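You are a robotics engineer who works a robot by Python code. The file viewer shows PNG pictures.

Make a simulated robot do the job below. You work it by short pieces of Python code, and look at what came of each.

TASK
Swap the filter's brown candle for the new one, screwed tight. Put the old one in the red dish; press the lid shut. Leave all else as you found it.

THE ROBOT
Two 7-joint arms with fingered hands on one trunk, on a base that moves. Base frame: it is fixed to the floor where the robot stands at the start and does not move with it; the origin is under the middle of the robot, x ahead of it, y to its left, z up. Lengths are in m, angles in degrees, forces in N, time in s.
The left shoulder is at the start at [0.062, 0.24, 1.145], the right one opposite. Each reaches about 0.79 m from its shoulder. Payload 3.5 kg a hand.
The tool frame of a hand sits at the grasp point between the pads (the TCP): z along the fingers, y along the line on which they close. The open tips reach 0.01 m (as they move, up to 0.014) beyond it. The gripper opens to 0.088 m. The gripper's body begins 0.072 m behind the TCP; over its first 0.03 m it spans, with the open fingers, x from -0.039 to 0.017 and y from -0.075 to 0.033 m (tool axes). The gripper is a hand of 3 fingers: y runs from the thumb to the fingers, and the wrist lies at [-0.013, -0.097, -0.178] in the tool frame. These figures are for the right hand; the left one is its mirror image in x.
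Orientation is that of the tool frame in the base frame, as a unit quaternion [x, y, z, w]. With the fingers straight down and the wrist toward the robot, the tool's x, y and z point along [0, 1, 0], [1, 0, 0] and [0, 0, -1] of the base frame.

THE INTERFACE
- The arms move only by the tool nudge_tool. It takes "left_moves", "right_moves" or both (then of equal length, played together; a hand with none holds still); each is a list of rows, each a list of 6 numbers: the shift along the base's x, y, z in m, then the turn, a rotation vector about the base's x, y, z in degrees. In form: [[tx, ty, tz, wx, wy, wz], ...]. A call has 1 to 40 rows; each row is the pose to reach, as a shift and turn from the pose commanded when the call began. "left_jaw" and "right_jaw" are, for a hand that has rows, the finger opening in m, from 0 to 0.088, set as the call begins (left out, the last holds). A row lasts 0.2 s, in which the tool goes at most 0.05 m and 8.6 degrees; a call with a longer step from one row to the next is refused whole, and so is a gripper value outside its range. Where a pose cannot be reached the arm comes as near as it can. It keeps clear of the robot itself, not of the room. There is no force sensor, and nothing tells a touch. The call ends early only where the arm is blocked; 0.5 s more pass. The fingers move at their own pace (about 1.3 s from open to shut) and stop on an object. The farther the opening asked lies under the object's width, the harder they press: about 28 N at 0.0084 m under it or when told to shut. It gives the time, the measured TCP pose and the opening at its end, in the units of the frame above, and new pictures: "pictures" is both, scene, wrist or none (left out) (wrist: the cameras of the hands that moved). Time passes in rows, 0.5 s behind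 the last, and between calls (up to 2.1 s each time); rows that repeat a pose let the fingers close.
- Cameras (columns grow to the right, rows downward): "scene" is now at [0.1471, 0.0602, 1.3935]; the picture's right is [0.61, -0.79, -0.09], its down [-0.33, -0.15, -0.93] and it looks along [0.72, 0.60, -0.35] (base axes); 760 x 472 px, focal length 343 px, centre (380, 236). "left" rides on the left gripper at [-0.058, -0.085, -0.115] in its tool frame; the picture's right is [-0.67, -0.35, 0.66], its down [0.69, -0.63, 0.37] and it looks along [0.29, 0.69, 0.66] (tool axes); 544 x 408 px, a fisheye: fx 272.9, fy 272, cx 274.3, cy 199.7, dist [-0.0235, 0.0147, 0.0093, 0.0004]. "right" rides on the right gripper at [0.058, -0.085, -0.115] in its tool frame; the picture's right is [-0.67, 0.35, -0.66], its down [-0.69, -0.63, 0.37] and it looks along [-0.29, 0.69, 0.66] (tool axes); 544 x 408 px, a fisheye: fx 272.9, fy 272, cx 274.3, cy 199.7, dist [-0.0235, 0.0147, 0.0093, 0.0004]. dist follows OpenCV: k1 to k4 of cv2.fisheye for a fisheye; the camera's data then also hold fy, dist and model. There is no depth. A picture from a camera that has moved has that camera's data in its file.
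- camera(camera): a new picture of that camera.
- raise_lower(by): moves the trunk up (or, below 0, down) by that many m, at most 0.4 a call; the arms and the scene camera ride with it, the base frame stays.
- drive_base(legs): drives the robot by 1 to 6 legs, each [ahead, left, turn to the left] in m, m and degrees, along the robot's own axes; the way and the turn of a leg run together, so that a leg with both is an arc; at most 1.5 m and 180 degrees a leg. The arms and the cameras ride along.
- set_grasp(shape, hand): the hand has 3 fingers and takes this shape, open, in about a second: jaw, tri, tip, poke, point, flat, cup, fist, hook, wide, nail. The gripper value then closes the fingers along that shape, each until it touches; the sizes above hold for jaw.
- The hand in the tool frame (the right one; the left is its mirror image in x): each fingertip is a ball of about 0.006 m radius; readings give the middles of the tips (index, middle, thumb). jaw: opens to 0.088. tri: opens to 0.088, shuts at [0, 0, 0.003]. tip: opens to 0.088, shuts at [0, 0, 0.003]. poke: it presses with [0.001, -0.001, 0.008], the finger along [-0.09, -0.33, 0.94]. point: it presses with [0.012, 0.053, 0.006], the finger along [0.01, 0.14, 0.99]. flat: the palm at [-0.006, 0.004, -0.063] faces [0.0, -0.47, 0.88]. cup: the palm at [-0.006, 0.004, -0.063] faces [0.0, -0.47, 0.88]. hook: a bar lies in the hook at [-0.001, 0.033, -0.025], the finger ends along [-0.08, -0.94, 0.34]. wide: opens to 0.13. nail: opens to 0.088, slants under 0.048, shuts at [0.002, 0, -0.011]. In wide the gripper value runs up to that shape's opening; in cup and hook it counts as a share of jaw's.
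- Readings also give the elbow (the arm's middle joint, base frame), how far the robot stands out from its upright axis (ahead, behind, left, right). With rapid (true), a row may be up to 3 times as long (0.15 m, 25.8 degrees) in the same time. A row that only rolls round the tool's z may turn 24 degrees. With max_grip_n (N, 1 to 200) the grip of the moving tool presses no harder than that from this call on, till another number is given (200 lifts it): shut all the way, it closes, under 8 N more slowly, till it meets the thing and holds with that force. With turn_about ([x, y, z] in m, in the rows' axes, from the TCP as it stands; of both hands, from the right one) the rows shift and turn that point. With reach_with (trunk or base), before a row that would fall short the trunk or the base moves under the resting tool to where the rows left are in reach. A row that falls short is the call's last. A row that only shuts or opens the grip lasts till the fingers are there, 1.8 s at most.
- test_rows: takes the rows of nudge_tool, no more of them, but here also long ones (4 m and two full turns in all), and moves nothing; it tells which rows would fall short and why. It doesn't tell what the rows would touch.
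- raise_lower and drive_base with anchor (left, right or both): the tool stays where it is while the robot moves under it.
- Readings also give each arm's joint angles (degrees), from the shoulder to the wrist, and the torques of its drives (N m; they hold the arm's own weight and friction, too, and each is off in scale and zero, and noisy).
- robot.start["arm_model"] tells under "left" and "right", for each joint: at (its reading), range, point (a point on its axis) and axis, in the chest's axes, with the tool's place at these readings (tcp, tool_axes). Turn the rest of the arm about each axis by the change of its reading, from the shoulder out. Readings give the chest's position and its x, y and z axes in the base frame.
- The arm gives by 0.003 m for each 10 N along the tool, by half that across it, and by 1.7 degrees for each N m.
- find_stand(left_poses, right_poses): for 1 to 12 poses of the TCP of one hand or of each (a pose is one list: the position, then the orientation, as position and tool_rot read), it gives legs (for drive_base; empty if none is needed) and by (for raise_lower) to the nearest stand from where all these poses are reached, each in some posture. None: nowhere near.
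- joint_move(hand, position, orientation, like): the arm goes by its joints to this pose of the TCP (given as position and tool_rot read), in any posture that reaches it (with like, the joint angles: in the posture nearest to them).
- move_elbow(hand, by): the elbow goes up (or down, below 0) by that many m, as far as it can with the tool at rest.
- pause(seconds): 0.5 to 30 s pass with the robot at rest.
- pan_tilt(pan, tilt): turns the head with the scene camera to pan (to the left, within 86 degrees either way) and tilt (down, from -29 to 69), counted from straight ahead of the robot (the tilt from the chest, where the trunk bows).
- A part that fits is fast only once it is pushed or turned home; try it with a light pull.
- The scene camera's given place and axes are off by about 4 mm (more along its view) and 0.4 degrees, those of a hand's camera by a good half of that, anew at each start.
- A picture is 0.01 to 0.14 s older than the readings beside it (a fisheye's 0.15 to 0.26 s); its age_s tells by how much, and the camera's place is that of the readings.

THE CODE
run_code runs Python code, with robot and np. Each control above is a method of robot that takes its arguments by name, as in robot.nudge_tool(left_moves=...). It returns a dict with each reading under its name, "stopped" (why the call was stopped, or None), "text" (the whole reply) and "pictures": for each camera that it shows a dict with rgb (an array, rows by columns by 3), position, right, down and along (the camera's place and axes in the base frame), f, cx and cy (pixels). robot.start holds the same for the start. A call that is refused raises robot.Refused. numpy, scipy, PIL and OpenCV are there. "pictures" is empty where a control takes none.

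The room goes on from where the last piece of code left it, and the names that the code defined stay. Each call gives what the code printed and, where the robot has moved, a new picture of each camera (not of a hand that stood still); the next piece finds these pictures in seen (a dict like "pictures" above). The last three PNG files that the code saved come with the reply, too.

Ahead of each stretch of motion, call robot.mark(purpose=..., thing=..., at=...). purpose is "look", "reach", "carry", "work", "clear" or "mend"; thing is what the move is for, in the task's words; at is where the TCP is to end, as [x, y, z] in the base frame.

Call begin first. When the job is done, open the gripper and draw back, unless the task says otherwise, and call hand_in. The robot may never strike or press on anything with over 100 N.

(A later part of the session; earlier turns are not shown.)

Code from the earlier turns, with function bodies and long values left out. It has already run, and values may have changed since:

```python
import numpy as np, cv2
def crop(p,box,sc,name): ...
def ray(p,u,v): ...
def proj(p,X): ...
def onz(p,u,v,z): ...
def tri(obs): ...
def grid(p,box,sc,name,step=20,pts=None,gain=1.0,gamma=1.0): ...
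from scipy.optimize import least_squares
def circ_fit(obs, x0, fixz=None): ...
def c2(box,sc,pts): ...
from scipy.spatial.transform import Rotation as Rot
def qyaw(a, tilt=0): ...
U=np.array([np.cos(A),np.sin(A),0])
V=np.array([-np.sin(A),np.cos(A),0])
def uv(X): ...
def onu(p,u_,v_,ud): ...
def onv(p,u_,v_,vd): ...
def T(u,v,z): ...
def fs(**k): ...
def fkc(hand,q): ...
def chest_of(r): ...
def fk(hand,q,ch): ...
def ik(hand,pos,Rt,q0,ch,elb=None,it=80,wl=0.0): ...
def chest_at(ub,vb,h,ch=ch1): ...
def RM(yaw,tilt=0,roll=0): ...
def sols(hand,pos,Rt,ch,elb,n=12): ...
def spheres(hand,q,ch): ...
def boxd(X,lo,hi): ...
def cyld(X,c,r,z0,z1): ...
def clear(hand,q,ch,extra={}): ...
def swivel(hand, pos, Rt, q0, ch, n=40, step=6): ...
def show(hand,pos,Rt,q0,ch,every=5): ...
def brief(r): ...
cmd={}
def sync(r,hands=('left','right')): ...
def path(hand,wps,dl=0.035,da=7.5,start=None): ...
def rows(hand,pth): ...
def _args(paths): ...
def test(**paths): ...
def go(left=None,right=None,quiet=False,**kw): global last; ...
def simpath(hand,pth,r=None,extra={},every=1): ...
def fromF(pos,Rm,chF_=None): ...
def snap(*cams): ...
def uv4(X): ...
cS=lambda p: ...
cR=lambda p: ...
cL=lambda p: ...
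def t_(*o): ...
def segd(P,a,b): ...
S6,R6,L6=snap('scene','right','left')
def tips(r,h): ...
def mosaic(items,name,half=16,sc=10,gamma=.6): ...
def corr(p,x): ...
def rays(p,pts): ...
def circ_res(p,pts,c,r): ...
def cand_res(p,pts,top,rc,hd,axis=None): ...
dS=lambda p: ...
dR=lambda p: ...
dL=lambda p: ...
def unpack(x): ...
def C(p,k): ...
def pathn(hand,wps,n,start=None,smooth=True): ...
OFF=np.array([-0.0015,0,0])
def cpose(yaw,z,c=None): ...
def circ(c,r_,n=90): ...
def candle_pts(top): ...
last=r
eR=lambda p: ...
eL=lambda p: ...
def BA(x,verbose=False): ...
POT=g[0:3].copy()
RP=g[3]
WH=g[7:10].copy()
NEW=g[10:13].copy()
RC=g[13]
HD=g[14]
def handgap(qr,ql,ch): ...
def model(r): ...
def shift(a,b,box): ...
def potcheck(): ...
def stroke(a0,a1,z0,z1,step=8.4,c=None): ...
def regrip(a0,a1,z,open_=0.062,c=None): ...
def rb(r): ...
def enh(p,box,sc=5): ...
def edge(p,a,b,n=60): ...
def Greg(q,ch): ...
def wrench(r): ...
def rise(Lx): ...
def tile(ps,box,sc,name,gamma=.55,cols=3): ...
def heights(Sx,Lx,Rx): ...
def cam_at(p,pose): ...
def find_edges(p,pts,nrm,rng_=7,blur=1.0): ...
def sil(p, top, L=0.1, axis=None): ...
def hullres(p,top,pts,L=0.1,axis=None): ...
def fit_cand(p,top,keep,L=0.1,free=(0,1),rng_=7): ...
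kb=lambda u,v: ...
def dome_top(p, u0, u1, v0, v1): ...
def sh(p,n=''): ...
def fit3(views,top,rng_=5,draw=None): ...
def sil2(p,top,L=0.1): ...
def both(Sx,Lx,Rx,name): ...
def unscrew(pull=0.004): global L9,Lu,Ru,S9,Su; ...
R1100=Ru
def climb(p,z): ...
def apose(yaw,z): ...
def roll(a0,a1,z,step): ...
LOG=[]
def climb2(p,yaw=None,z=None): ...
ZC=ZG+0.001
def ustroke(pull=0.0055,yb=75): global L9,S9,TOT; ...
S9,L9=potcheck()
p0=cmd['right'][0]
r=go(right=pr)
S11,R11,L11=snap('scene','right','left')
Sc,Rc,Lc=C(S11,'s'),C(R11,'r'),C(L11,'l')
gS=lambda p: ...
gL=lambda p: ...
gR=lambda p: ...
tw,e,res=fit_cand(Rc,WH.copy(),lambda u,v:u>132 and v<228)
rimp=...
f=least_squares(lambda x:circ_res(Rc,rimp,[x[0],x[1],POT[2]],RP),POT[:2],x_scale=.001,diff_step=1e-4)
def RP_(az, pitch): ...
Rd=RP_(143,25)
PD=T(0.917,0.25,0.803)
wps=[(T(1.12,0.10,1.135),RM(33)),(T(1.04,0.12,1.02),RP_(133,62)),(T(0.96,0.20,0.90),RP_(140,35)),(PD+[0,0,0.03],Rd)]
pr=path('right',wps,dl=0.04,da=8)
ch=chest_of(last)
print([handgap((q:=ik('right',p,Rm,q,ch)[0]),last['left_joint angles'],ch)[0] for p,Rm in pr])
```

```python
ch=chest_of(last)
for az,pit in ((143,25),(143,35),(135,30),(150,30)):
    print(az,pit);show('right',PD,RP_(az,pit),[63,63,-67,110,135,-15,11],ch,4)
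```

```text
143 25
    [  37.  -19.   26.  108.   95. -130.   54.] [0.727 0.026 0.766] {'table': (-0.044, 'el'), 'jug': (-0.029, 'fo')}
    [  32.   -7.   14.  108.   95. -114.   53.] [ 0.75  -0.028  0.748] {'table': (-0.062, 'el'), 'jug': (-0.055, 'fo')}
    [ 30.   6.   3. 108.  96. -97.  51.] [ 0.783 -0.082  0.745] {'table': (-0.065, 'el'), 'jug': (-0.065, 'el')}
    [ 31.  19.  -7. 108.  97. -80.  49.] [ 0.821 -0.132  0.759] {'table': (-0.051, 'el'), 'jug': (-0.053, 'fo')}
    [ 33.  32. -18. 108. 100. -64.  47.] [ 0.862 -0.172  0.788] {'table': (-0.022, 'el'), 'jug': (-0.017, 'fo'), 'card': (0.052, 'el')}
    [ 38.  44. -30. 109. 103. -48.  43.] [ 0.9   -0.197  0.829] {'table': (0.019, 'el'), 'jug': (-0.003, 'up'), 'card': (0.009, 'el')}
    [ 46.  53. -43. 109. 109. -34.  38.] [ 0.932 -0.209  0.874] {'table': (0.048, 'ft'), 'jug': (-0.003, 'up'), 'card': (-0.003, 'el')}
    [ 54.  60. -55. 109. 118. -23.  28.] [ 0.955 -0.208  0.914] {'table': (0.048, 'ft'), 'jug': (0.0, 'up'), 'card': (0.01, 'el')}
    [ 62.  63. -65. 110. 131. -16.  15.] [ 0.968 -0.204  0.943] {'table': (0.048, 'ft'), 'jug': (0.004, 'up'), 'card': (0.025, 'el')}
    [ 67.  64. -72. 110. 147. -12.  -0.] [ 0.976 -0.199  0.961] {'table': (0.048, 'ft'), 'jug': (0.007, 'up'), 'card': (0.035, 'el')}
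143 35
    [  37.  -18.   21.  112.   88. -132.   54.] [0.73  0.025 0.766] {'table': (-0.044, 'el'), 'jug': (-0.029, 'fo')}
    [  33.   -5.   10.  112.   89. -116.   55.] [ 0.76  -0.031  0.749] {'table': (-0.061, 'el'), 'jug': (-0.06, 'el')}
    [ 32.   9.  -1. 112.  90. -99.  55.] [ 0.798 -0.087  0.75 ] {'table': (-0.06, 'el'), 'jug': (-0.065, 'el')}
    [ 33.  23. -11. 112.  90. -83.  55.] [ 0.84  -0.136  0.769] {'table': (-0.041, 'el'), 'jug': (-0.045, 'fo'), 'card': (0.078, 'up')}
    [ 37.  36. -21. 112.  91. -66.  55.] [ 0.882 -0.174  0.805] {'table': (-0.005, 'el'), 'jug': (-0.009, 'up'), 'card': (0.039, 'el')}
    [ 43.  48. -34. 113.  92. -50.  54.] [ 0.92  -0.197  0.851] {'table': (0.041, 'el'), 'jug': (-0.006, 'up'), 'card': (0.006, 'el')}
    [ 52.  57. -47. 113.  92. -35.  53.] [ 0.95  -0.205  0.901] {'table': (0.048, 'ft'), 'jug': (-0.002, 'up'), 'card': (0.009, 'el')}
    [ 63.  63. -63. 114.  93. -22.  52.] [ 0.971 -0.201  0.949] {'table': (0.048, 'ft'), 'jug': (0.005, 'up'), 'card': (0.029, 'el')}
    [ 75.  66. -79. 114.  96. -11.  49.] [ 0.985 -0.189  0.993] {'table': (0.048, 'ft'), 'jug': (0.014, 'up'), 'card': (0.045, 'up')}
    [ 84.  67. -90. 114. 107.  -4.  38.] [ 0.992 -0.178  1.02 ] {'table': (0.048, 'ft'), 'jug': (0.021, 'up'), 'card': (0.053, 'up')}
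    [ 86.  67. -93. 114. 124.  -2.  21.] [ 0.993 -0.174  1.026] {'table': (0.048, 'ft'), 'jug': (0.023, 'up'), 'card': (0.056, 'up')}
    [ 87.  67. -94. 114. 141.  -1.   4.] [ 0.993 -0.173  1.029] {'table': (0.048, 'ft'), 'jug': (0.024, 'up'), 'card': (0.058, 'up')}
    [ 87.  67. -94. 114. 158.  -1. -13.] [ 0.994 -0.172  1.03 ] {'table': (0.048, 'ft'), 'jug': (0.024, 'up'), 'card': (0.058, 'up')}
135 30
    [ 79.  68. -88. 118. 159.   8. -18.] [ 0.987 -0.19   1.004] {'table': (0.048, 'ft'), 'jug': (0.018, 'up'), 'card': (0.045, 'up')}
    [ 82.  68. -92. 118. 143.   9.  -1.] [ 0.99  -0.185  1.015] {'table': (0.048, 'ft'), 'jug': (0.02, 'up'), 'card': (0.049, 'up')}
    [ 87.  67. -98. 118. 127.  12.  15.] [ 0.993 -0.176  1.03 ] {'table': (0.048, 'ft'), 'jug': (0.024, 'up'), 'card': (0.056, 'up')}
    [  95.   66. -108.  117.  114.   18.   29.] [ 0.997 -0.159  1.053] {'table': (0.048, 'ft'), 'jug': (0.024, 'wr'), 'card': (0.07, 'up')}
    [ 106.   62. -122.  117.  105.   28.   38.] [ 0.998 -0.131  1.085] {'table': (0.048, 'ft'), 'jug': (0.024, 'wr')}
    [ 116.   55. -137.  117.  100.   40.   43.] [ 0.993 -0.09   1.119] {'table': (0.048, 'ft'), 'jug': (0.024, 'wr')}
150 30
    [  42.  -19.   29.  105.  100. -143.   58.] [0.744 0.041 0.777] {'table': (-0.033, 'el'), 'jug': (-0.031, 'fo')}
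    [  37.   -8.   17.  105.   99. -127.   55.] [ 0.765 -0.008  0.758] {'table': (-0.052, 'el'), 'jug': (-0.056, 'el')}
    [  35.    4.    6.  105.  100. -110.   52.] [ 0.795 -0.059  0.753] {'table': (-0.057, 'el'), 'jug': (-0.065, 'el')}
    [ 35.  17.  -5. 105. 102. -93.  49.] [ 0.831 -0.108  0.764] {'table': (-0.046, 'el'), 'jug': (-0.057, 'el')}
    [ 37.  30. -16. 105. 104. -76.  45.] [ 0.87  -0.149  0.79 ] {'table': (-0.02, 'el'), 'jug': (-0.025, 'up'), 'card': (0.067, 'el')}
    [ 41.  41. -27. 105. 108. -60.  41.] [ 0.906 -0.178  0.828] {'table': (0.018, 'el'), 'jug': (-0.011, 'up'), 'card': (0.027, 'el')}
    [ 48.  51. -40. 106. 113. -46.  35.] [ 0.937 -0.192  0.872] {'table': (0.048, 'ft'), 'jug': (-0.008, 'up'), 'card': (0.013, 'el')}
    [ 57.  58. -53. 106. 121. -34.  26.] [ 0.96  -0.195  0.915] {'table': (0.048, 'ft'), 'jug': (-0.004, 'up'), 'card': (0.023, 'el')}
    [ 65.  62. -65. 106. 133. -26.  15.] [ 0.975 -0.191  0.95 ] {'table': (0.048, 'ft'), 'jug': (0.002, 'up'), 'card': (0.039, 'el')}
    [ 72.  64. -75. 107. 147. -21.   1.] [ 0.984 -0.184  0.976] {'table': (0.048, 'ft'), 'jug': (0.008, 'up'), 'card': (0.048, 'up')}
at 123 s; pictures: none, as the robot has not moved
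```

```python
def RD(az,pit,rl): return RP_(az,pit)@Rot.from_euler('z',rl,degrees=True).as_matrix()
print(uv(RD(143,25,30)[:,1]))
def place_pos(az,pit,cv=0.262):
    z=0.7535+0.025*np.cos(np.radians(pit))+0.072*np.sin(np.radians(pit));d=np.array([np.cos(np.radians(az)),np.sin(np.radians(az))])
    low=np.array([0.897,cv])+d*0.047   # collar end of the candle when it lies
    t=low-d*(0.072*np.cos(np.radians(pit))-0.025*np.sin(np.radians(pit)))
    return T(t[0],t[1],z)
for az in (125,140,152):
  for pit in (22,32):
    for rl in (25,45):
        best=None
        Pp=place_pos(az,pit)
        for q in swivel('right',Pp,RD(az,pit,rl),[80,70,-75,112,125,-30,20],ch,n=25,step=7):
            if q[4]>150 or q[5]>-14: continue
            c=clear('right',q,ch);m=min([v[0] for k,v in c.items() if k in('jug','card')]+[1])
            if best is None or m>best[0]: best=(m,q.round(0),uv(fk('right',q,ch)[2][3]),c)
        print(az,pit,rl,best)
```

```text
[ 0.69   0.564 -0.453]
125 22 25 None
125 22 45 None
125 32 25 (-0.006, array([ 89.,  64., -91., 129.,  36., -45., 168.]), array([ 0.998, -0.153,  1.033]), {'table': (0.04, 'ft'), 'jug': (-0.006, 'fo'), 'card': (0.071, 'up')})
125 32 45 (0.004, array([ 90.,  61., -84., 127.,  64., -54., 169.]), array([ 0.999, -0.141,  1.033]), {'table': (0.028, 'ft'), 'jug': (0.004, 'fo'), 'card': (0.079, 'up')})
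140 22 25 None
140 22 45 None
140 32 25 (0.027, array([ 106.,   63., -110.,  121.,   28.,  -16.,  160.]), array([ 0.997, -0.129,  1.092]), {'table': (0.04, 'ft'), 'jug': (0.027, 'fo')})
140 32 45 (0.04, array([ 123.,   55., -125.,  120.,   55.,  -14.,  160.]), array([ 0.983, -0.081,  1.152]), {'table': (0.028, 'ft'), 'jug': (0.04, 'sh')})
152 22 25 (0.023, array([ 90.,  63., -95., 108., 149., -17.,  28.]), array([ 0.998, -0.152,  1.031]), {'table': (0.029, 'ft'), 'jug': (0.023, 'up'), 'card': (0.072, 'up')})
152 22 45 (0.035, array([ 107.,   60., -112.,  108.,  149.,  -19.,   54.]), array([ 0.998, -0.113,  1.092]), {'table': (0.016, 'ft'), 'jug': (0.035, 'sh')})
152 32 25 (0.032, array([ 98.,  63., -98., 114., 103., -16.,  74.]), array([ 0.999, -0.139,  1.061]), {'table': (0.04, 'ft'), 'jug': (0.032, 'sh')})
152 32 45 (0.038, array([ 118.,   57., -119.,  113.,  115.,  -16.,   90.]), array([ 0.989, -0.089,  1.133]), {'table': (0.028, 'ft'), 'jug': (0.038, 'sh')})
at 123 s; pictures: none, as the robot has not moved
```

```python
AZ,PIT,RL_=150,30,35
PD=place_pos(AZ,PIT);Rd=RD(AZ,PIT,RL_);print(uv(PD))
wps=[(T(1.125,0.11,1.13),RM(36)),(T(1.04,0.14,1.02),RD(143,64,12)),(T(0.965,0.21,0.90),RD(149,38,30)),(PD+[0,0,0.035],Rd)]
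pr=path('right',wps,dl=0.04,da=8)
sw=swivel('right',*cmd['right'],last['right_joint angles'],ch)
for q0_ in [min(sw,key=lambda q:abs(q[2]-j)) for j in (-83,-105,-125)]:
    print('start',q0_.round(0),uv(fk('right',q0_,ch)[2][3]));simpath('right',pr+[(PD,Rd)],r={**last,'right_joint angles':q0_},every=4)
```

```text
[0.899 0.261 0.811]
start [129.  55. -83.  41. 121. -94.  47.] [ 0.963 -0.072  1.195]
0 [129.  63. -84.  58. 121. -94.  53.] 0.0 el [ 0.964 -0.116  1.198] {'jug': (0.042, 'sh')}
4 [128.  82. -82.  95. 126. -89.  64.] 0.0 el [ 0.946 -0.214  1.186] {'jug': (0.041, 'sh')}
8 [112.  87. -82. 112. 127. -59.  66.] 0.0 el [ 0.951 -0.242  1.143] {'jug': (0.036, 'sh'), 'card': (0.063, 'up')}
12 [101.  74. -89. 116. 116. -36.  81.] 0.0 el [ 0.986 -0.188  1.096] {'jug': (0.033, 'sh'), 'card': (0.065, 'up')}
15 [ 97.  63. -96. 114.  98. -23.  94.] 0.0 el [ 0.999 -0.14   1.059] {'table': (0.031, 'ft'), 'jug': (0.032, 'sh')}
start [ 136.   54. -106.   41.  135.  -85.   42.] [ 0.95  -0.071  1.218]
0 [ 140.   62. -108.   58.  132.  -83.   47.] 0.0 el [ 0.944 -0.115  1.23 ] {'jug': (0.046, 'sh')}
4 [ 147.   81. -109.   94.  130.  -77.   56.] 0.0 el [ 0.922 -0.215  1.224] {'jug': (0.048, 'sh')}
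8 [ 133.   86. -109.  112.  132.  -49.   57.] 0.0 el [ 0.937 -0.235  1.183] {'jug': (0.043, 'sh')}
12 [ 120.   72. -113.  116.  130.  -23.   65.] 0.0 el [ 0.978 -0.166  1.149] {'jug': (0.039, 'sh')}
15 [ 115.   58. -120.  114.  121.   -6.   69.] 0.0 el [ 0.993 -0.1    1.122] {'table': (0.031, 'ft'), 'jug': (0.037, 'sh')}
start [ 142.   52. -124.   41.  148.  -79.   37.] [ 0.939 -0.064  1.234]
0 [ 148.   59. -126.   57.  144.  -74.   40.] 0.0 el [ 0.926 -0.106  1.254] {'jug': (0.048, 'sh')}
4 [ 162.   77. -130.   94.  136.  -66.   49.] 0.0 el [ 0.898 -0.207  1.258] {'jug': (0.053, 'sh')}
8 [ 148.   83. -129.  112.  139.  -41.   48.] 0.0 el [ 0.923 -0.223  1.216] {'jug': (0.048, 'sh')}
12 [ 128.   69. -124.  115.  146.  -17.   49.] 0.0 el [ 0.971 -0.15   1.175] {'jug': (0.041, 'sh')}
15 [ 117.   57. -123.  114.  143.   -4.   47.] 0.0 el [ 0.99  -0.094  1.13 ] {'table': (0.031, 'ft'), 'jug': (0.038, 'sh')}
at 123 s; pictures: none, as the robot has not moved
```

```python
pr=path('right',wps[:3],dl=0.04,da=8)
test(right=path('right',wps+[(PD,Rd)],dl=0.04,da=8))
r=go(right=pr)
S12,R12=snap('scene','right')
def held(pose,top=-0.038,L=0.113):
    P,Rm=pose;return np.vstack([circ([0,0,top+HD],RC,16),circ([0,0,top+L],0.025,24),[[0,0,top+L+0.009]]])@Rm.T+P
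dish=np.array([T(a,b,0.778) for a in np.linspace(.825,.968,8) for b in (0.14,0.354)]+[T(a,b,0.778) for b in np.linspace(.14,.354,12) for a in (0.825,0.968)])
grid(R12,(0,0,544,408),2.2,'a.png',gamma=.7,step=0,pts=proj(C(R12,'r'),np.vstack([dish,held(cmd['right'])])))
grid(S12,(100,200,520,472),2.8,'b.png',gamma=.7,step=0,pts=proj(C(S12,'s'),np.vstack([dish,held((PD,Rd))])))
```

```text
TEST {'right': 16} every row is in reach
t 126.3 stopped None
left uv [1.0778 0.2547 1.0662] yaw -19.7 z [ 0.472 -0.157 -0.868] open 0.0358 q [86.2, -1.3, -3.3, 85.4, 57.9, -97.7, 26.7] el [0.742 0.357 0.944] tq [14.59, 1.48, 1.5, 3.5, 0.04, 0.49, -0.02]
    clear {'wallL': (0.033, 'el')}
right uv [0.9643 0.2132 0.8977] yaw 39.4 z [-0.674  0.405 -0.619] open 0.0339 q [102.7, 77.8, -88.4, 115.1, 121.0, -39.3, 75.1] el [ 0.976 -0.201  1.11 ] tq [12.71, 4.95, 9.8, -1.6, 0.13, 0.24, -0.04]
    clear {'jug': (0.035, 'sh'), 'card': (0.061, 'up')}
base [0.477 0.039 0.   ] 29.8 chest [0.4947, 0.1979, 1.0414] [0.662, 0.261, 0.313, 0.533]
at 126 s; pictures: scene, right, a.png, b.png
```

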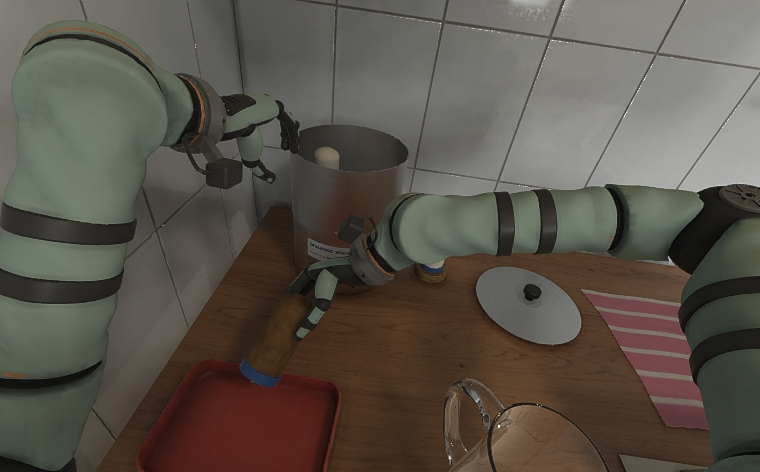

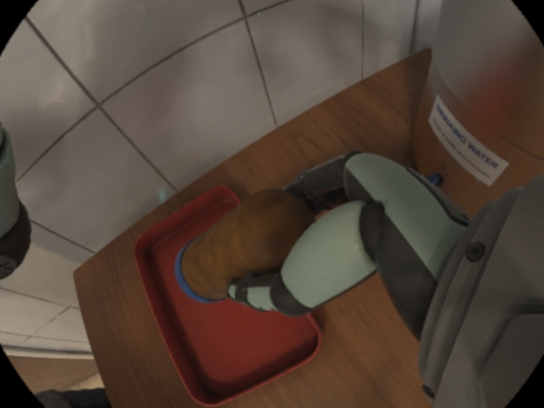

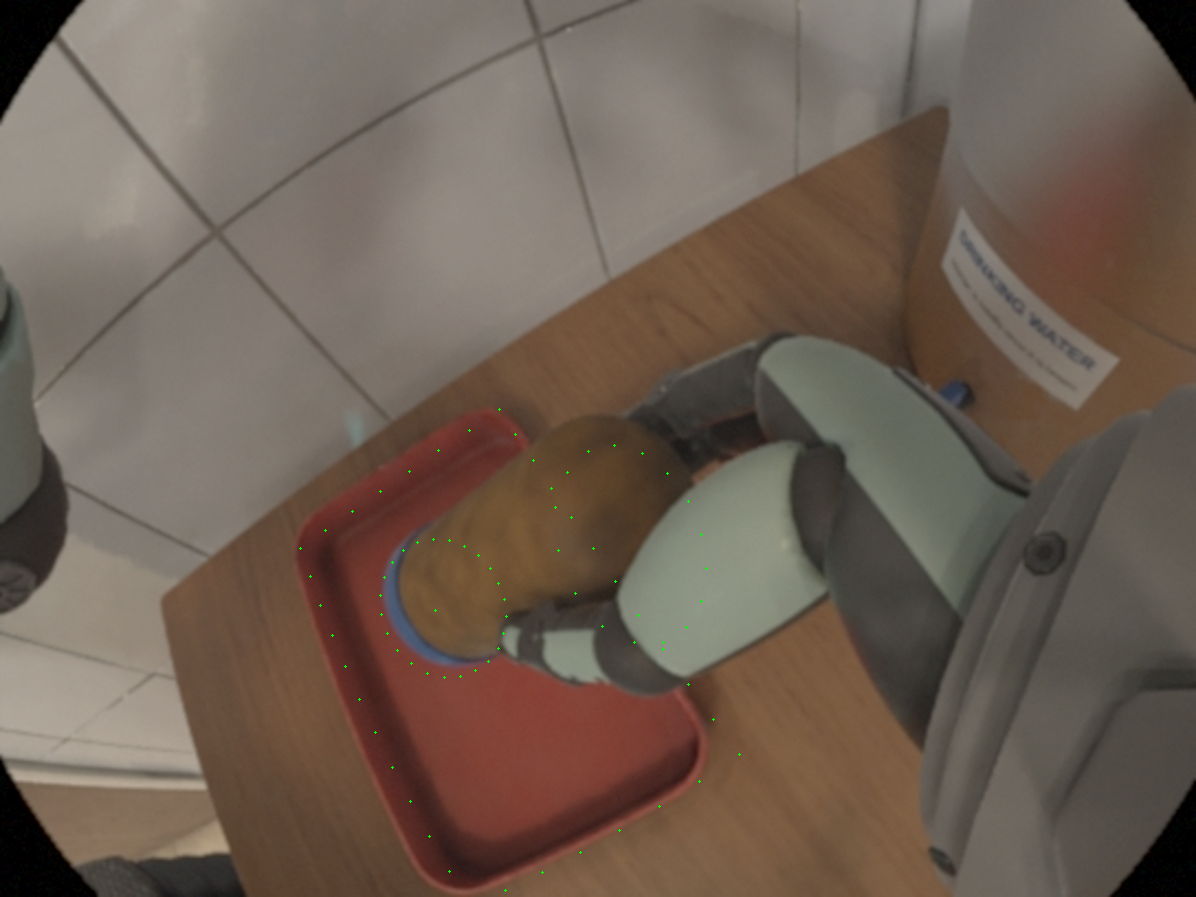

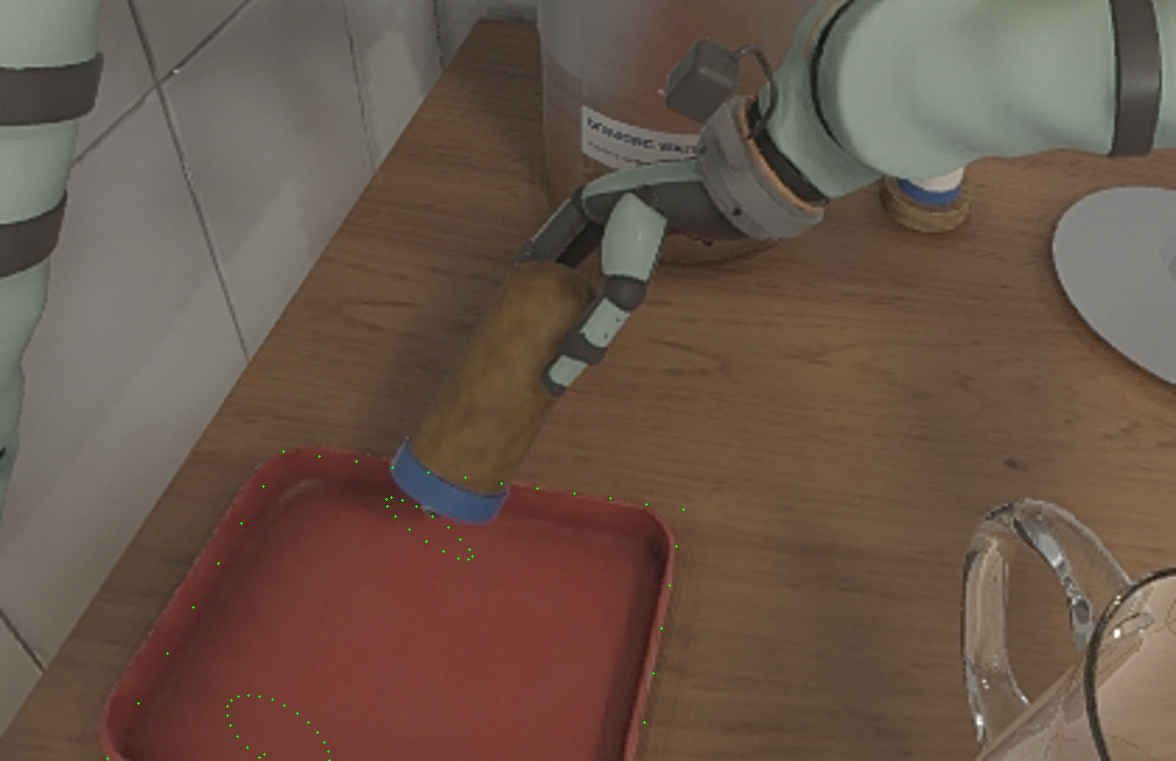

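```python
PD=place_pos(AZ,PIT)-0.001*U;PD[2]=0.811
pr=path('right',[(PD+[0,0,0.03],RD(150,31,34)),(PD,Rd,0.012)],dl=0.035,da=8)
test(right=pr)
r=go(right=pr);wrench(r)
S13,R13=snap('scene','right')
grid(R13,(0,100,400,408),2.8,'a.png',gamma=.7,step=0)
```

```text
TEST {'right': 6} every row is in reach
t 127.8 stopped None
left uv [1.078  0.2545 1.0662] yaw -19.7 z [ 0.472 -0.157 -0.868] open 0.0358 q [87.0, -1.3, -3.1, 85.5, 58.1, -98.3, 27.2] el [0.747 0.354 0.948] tq [13.92, 1.67, 1.47, 3.79, 0.06, 0.49, 0.0]
    clear {'wallL': (0.033, 'el')}
right uv [0.8976 0.2612 0.8104] yaw 41.1 z [-0.753  0.431 -0.498] open 0.0339 q [99.0, 63.8, -97.7, 115.6, 97.6, -22.2, 94.0] el [ 0.994 -0.138  1.063] tq [13.36, 4.2, 8.72, -0.48, -0.17, 0.15, -0.12]
    clear {'table': (0.034, 'ft'), 'jug': (0.03, 'sh')}
base [0.477 0.039 0.   ] 29.8 chest [0.4968, 0.1992, 1.0384] [0.662, 0.261, 0.313, 0.488]
  hand exerts F(u,v,z) [1.8 0.8 2.2] M [-0.35  0.18  0.19] dt [ 0.68  0.49  0.89 -0.63  0.15  0.13  0.14]
at 128 s; pictures: scene, right, a.png
```

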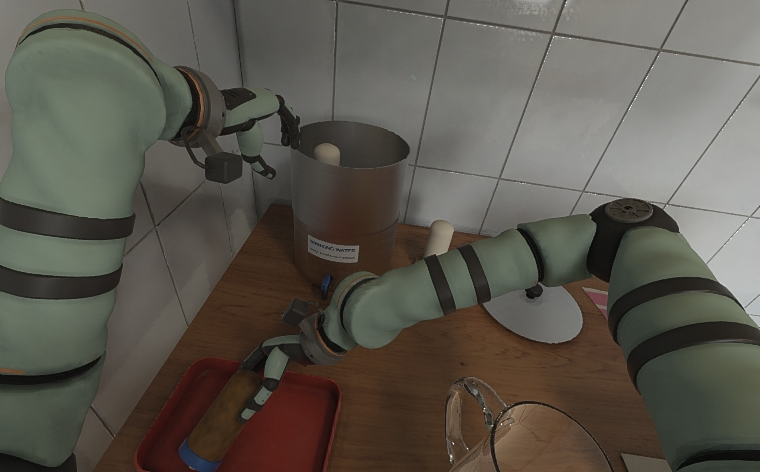

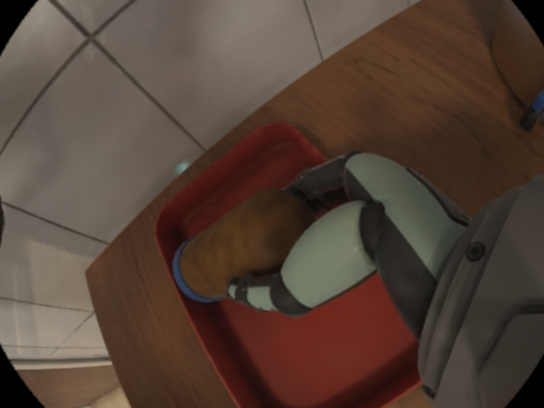

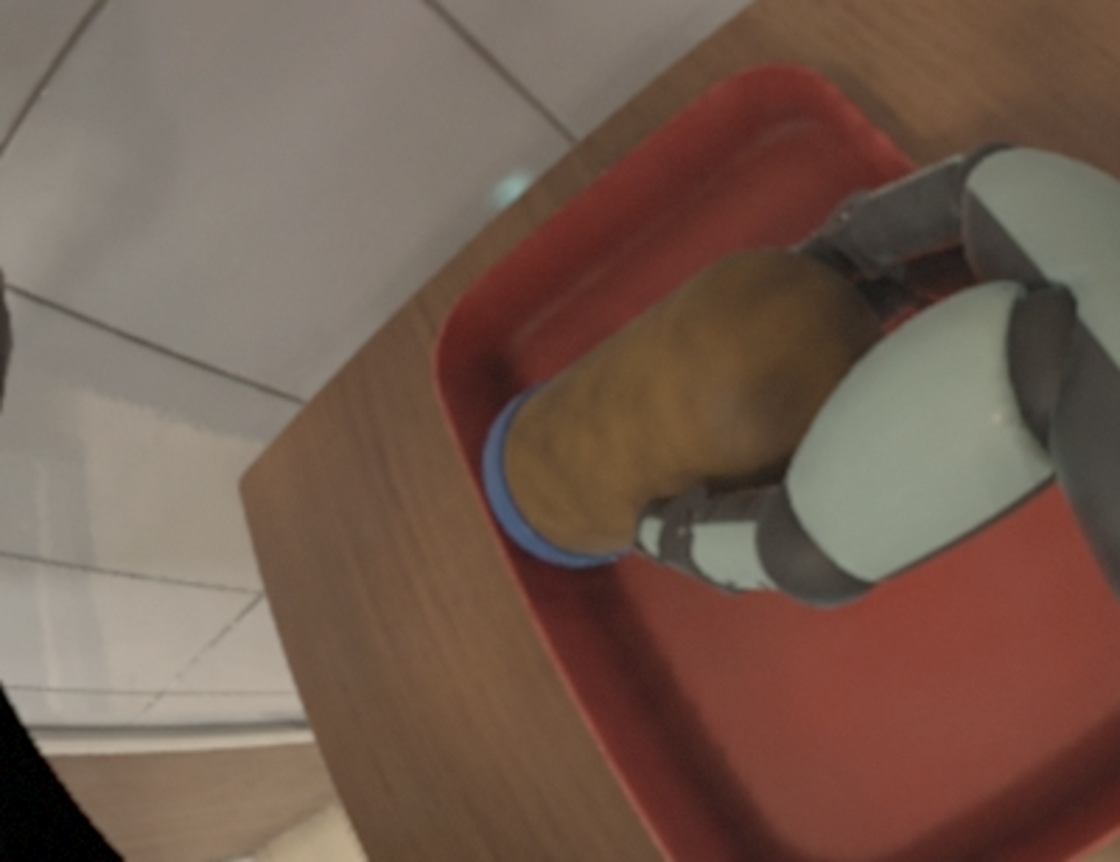

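```python
robot.mark(purpose='clear',thing='old brown candle in the red dish',at=(PD+[0,0,0.06]).round(3).tolist())
r=go(right=[cmd['right']]*2,right_jaw=0.07,quiet=True);rb(r)
ZN=0.848
def npose(yaw,z,c=None):
    c=NEW if c is None else c;return (np.array([c[0],c[1],z])-RM(yaw)@OFF,RM(yaw))
wps=[(PD-0.025*Rd[:,2]+[0,0,0.035],RD(149,33,32),0.025),(T(0.99,0.17,0.92),RD(143,55,18)),(T(1.11,0.04,0.95),RM(36)),(T(1.22,-0.005,0.945),RM(24)),npose(20,0.92)]
pr=path('right',wps,dl=0.04,da=8)
EX={'pot':lambda X:cyld(X,(1.267,0.191),0.104,0.74,1.024),'tap':lambda X:boxd(X,(1.115,0.19,0.77),(1.17,0.215,0.82))}
test(right=pr+[npose(20,ZN)]);simpath('right',pr+[npose(20,ZN)],extra=EX,every=2)
```

```text
t 129.4 None [0.8979 0.2611 0.8108] err [-0.0006  0.0005 -0.0002] yaw 41.0 open 0.0713 tq [13.33, 5.7, 8.24, -0.79, -0.18, 0.04, -0.01] el [ 0.994 -0.138  1.063]
TEST {'right': 18} every row is in reach
0 [100.  65. -97. 116. 101. -24.  92.] 0.0 el [ 0.997 -0.145  1.073] {'table': (0.048, 'ft'), 'jug': (0.031, 'sh')}
2 [103.  69. -95. 117. 106. -28.  89.] 0.0 el [ 0.992 -0.16   1.091] {'jug': (0.031, 'sh'), 'card': (0.079, 'up')}
4 [108.  78. -95. 120. 107. -36.  84.] 0.0 el [ 0.976 -0.2    1.117] {'jug': (0.033, 'sh'), 'card': (0.067, 'up')}
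6 [112.  86. -93. 122. 108. -43.  77.] 0.0 el [ 0.955 -0.237  1.134] {'jug': (0.034, 'sh'), 'card': (0.059, 'up')}
8 [116.  92. -94. 120. 108. -54.  70.] 0.0 el [ 0.938 -0.261  1.142] {'jug': (0.035, 'sh'), 'card': (0.058, 'up'), 'pot': (0.067, 'kn')}
10 [118.  96. -94. 118. 104. -63.  64.] 0.0 el [ 0.924 -0.279  1.144] {'jug': (0.035, 'sh'), 'card': (0.057, 'up'), 'pot': (0.052, 'kn')}
12 [117.  97. -95. 109. 101. -64.  58.] 0.0 el [ 0.922 -0.282  1.142] {'jug': (0.035, 'sh'), 'card': (0.055, 'up'), 'pot': (0.043, 'kn')}
14 [114.  92. -96.  93. 104. -63.  52.] 0.0 el [ 0.938 -0.263  1.137] {'jug': (0.034, 'sh'), 'card': (0.054, 'up'), 'pot': (0.055, 'kn')}
16 [110.  84. -97.  79. 105. -58.  48.] 0.0 el [ 0.962 -0.229  1.125] {'jug': (0.033, 'sh'), 'card': (0.058, 'up'), 'pot': (0.061, 'kn')}
17 [ 103.   82. -100.   79.   97.  -47.   51.] 0.0 el [ 0.97  -0.224  1.102] {'jug': (0.031, 'sh'), 'card': (0.048, 'up'), 'pot': (0.061, 'kn')}
at 129 s; pictures: scene, right
```

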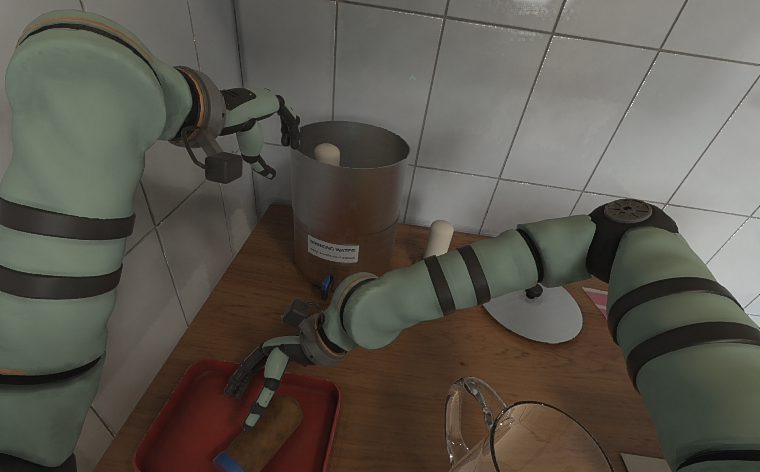

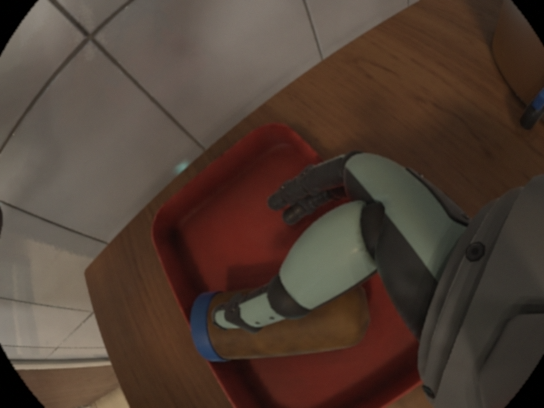

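```python
robot.mark(purpose='reach',thing='new candle',at=npose(20,ZN)[0].round(3).tolist())
r=go(right=pr)
S14,R14,L14=snap('scene','right','left');r14=r
Rc=cam_at(R14,cmd['right'])
tn,e,res=fit_cand(Rc,NEW.copy(),lambda u,v:u<275 and v<285 or (u<215));print(uv4(tn),uv4(NEW),res)
grid(R14,(100,150,340,380),4.5,'a.png',gamma=.7,step=0,pts=np.vstack([proj(Rc,candle_pts(NEW)),e]))
grid(S14,(120,340,360,472),4,'b.png',gamma=.7,step=0)
```

```text
t 133.3 stopped None
left uv [1.0781 0.2545 1.0662] yaw -19.7 z [ 0.472 -0.157 -0.868] open 0.0358 q [87.2, -1.2, -3.0, 85.7, 58.3, -98.6, 27.4] el [0.748 0.356 0.944] tq [14.53, 1.13, 1.45, 3.65, 0.12, 0.39, 0.05]
    clear {'wallL': (0.034, 'el')}
right uv [ 1.2711 -0.0043  0.918 ] yaw 20.1 z [-0.004 -0.002 -1.   ] open 0.0712 q [110.4, 85.1, -97.0, 79.6, 104.7, -58.8, 48.2] el [ 0.957 -0.231  1.127] tq [12.08, 3.68, 8.02, -2.79, -0.38, 0.01, 0.0]
    clear {'jug': (0.031, 'sh'), 'card': (0.055, 'up')}
base [0.477 0.039 0.   ] 29.8 chest [0.4986, 0.1987, 1.0375] [0.726, 0.26, 0.312, 0.549]
[ 1.2756 -0.0042  0.8826] [ 1.2715 -0.0051  0.8826] 0.3906267299919704
at 133 s; pictures: scene, right, a.png, b.png
```

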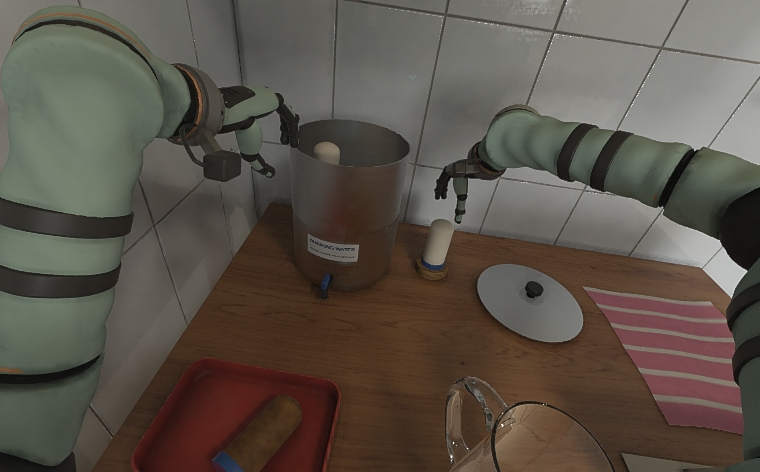

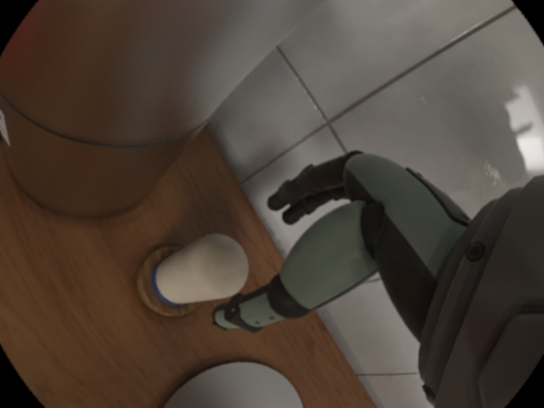

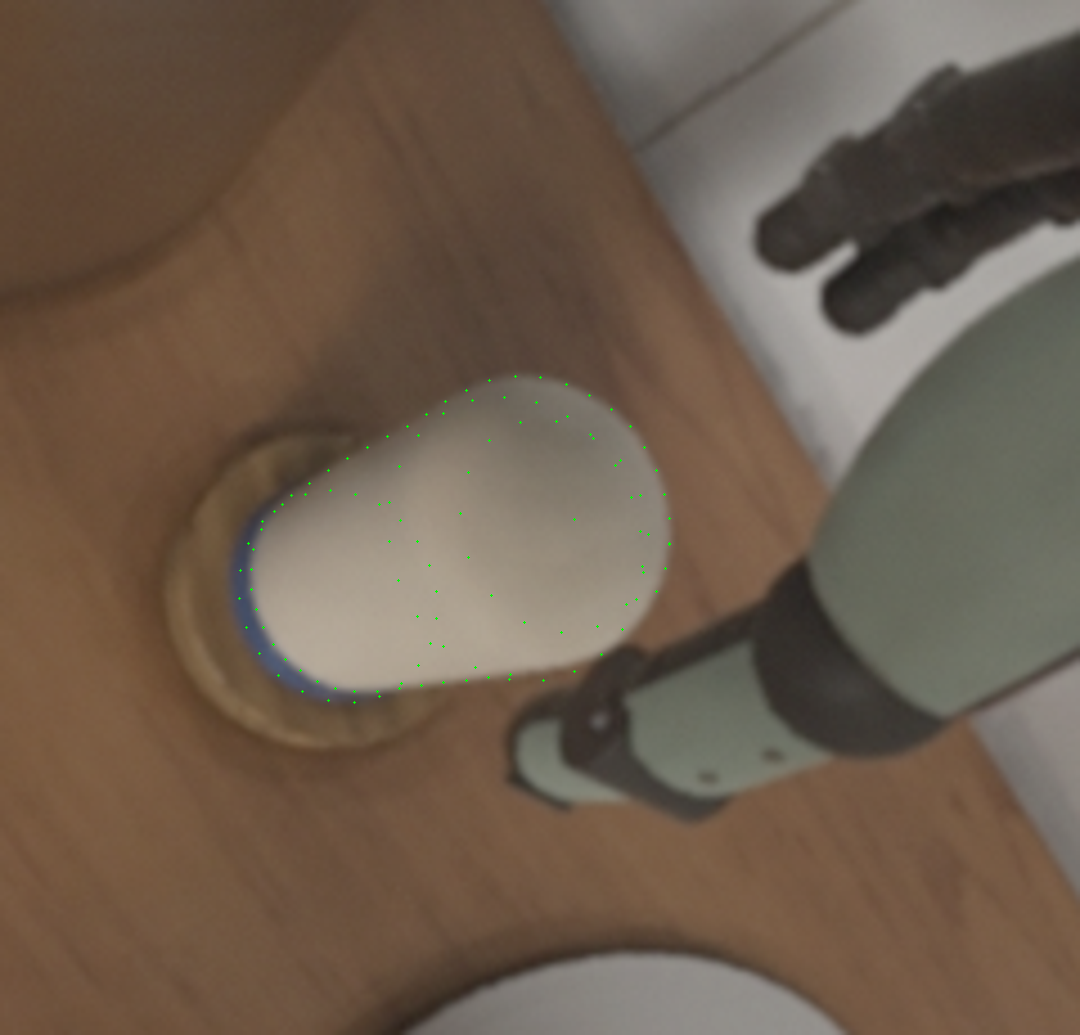

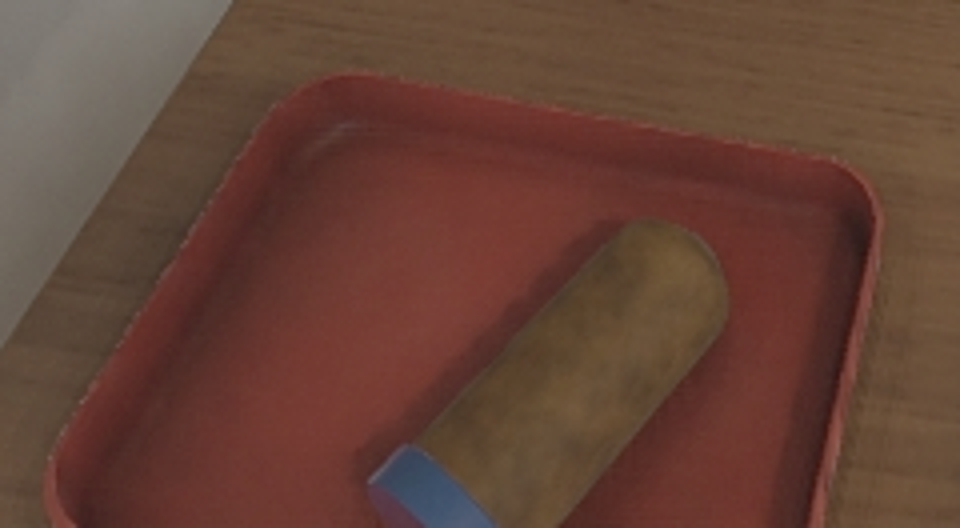

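```python
NC=NEW+0.002*U+0.0005*V
pr=path('right',[(*npose(20,ZN,NC),0.025)])
r=go(right=pr,quiet=True);rb(r)
S15,R15,L15=snap('scene','right','left');r15=r
Rc=cam_at(R15,cmd['right'])
for fr in ((0,1),(0,1,2)):
    tn,e,res=fit_cand(Rc,NC.copy(),kb,free=fr);print(uv4(tn-NC),res)
grid(R15,(140,160,340,350),5.5,'a.png',gamma=.7,step=0,pts=np.vstack([sil(Rc,NC)[0]]))
grid(S15,(400,170,500,290),8,'b.png',gamma=.7,step=0)
grid(L15,(400,100,500,220),8,'c.png',gamma=.7,step=0)
```

```text
t 134.5 None [ 1.2715 -0.0021  0.847 ] err [-0.0014  0.0011 -0.001 ] yaw 20.3 open 0.0712 tq [12.71, 5.82, 8.5, -2.44, -0.16, 0.05, -0.06] el [ 0.966 -0.227  1.101]
[ 0.0008 -0.0008  0.    ] 0.21987075511558818
[ 0.0003 -0.0008  0.0008] 0.22017537386112412
at 135 s; pictures: scene, right, a.png, b.png, c.png
```

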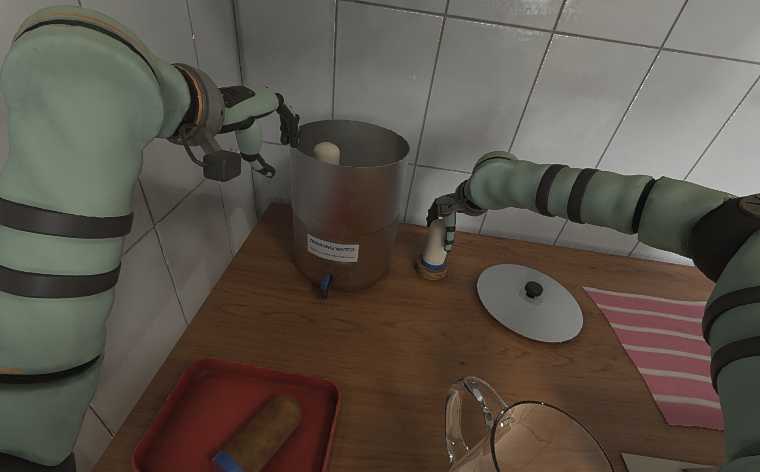

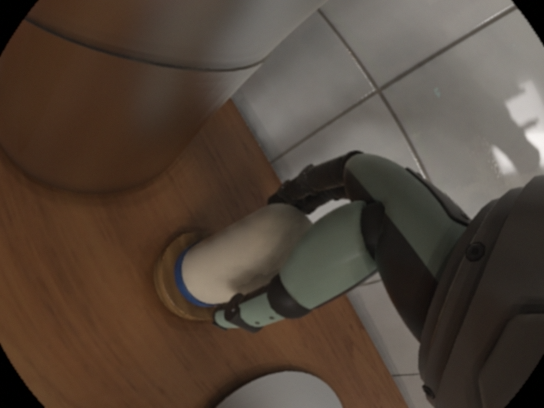

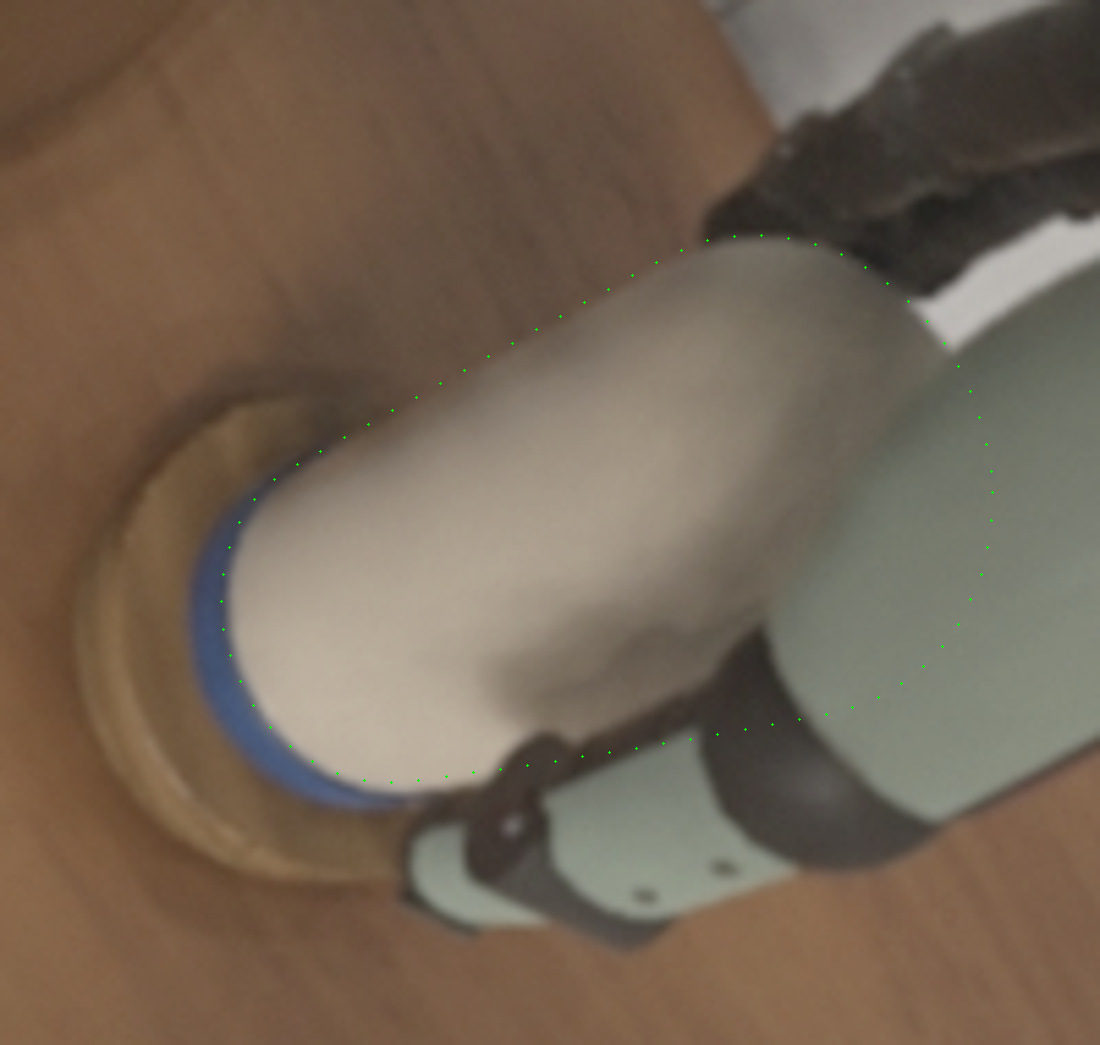

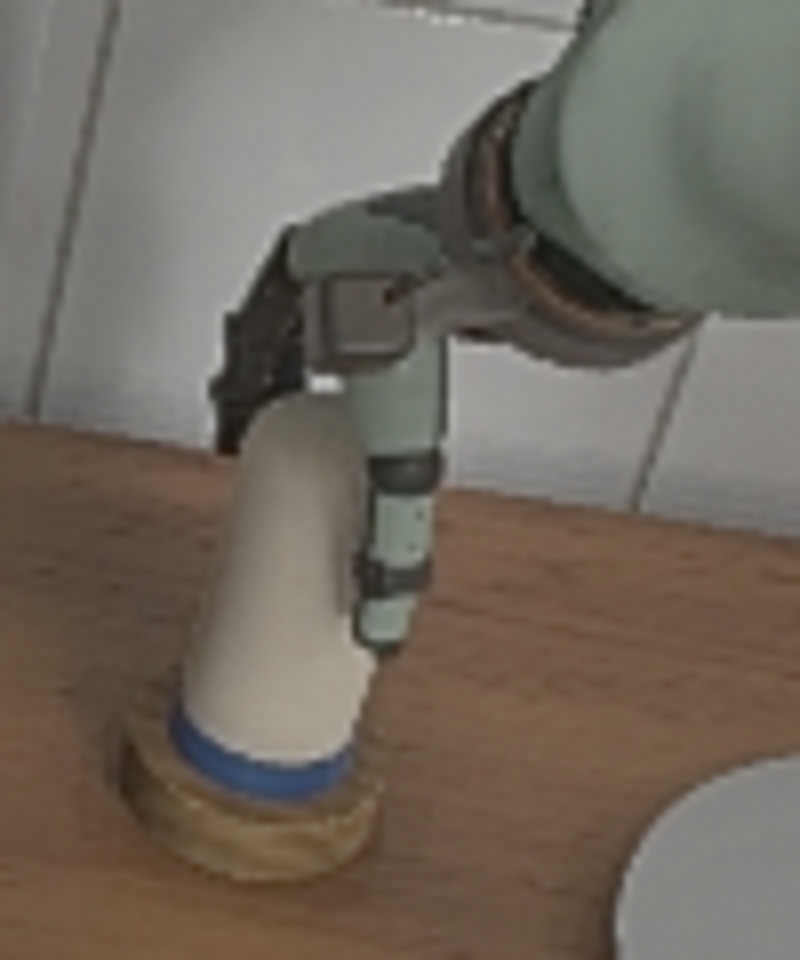

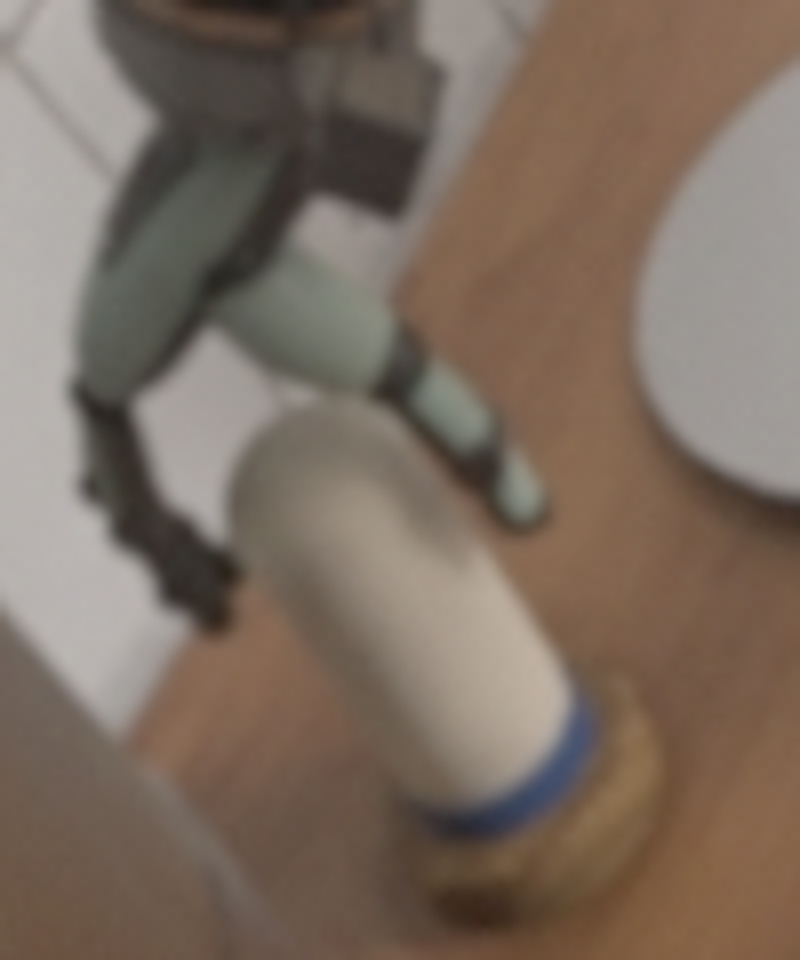

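```python
robot.mark(purpose='carry',thing='new candle to its socket in the filter',at=T(1.263,0.15,0.98).round(3).tolist())
p0=cmd['right'][0]
r=go(right=[cmd['right']]+[(p0+[0,0,dz],RM(20)) for dz in (0.006,0.016,0.03,0.045)],right_jaw=0.0,quiet=True);rb(r);wrench(r);print(r['right_fingertips'])
S16,R16,L16=snap('scene','right','left');r16=r
grid(R16,(140,160,340,350),4,'a.png',gamma=.7,step=0)
grid(S16,(400,170,500,290),8,'b.png',gamma=.7,step=0)
grid(L16,(400,100,500,220),8,'c.png',gamma=.7,step=0)
```

```text
t 137.8 None [ 1.2726 -0.0024  0.8917] err [-0.0004  0.0007 -0.0013] yaw 20.3 open 0.034 tq [14.66, 4.98, 9.12, -2.54, -0.35, 0.06, -0.01] el [ 0.958 -0.227  1.117]
  hand exerts F(u,v,z) [-3.5 -1.7  3. ] M [ 0.03 -0.28 -0.16] dt [ 0.74  1.19  0.84  0.06 -0.03 -0.15  0.06]
[[0.0052, 0.0257, 0.0034], [-0.0101, 0.0264, 0.0031], [0.0, -0.0259, 0.003]]
at 138 s; pictures: scene, right, a.png, b.png, c.png
```

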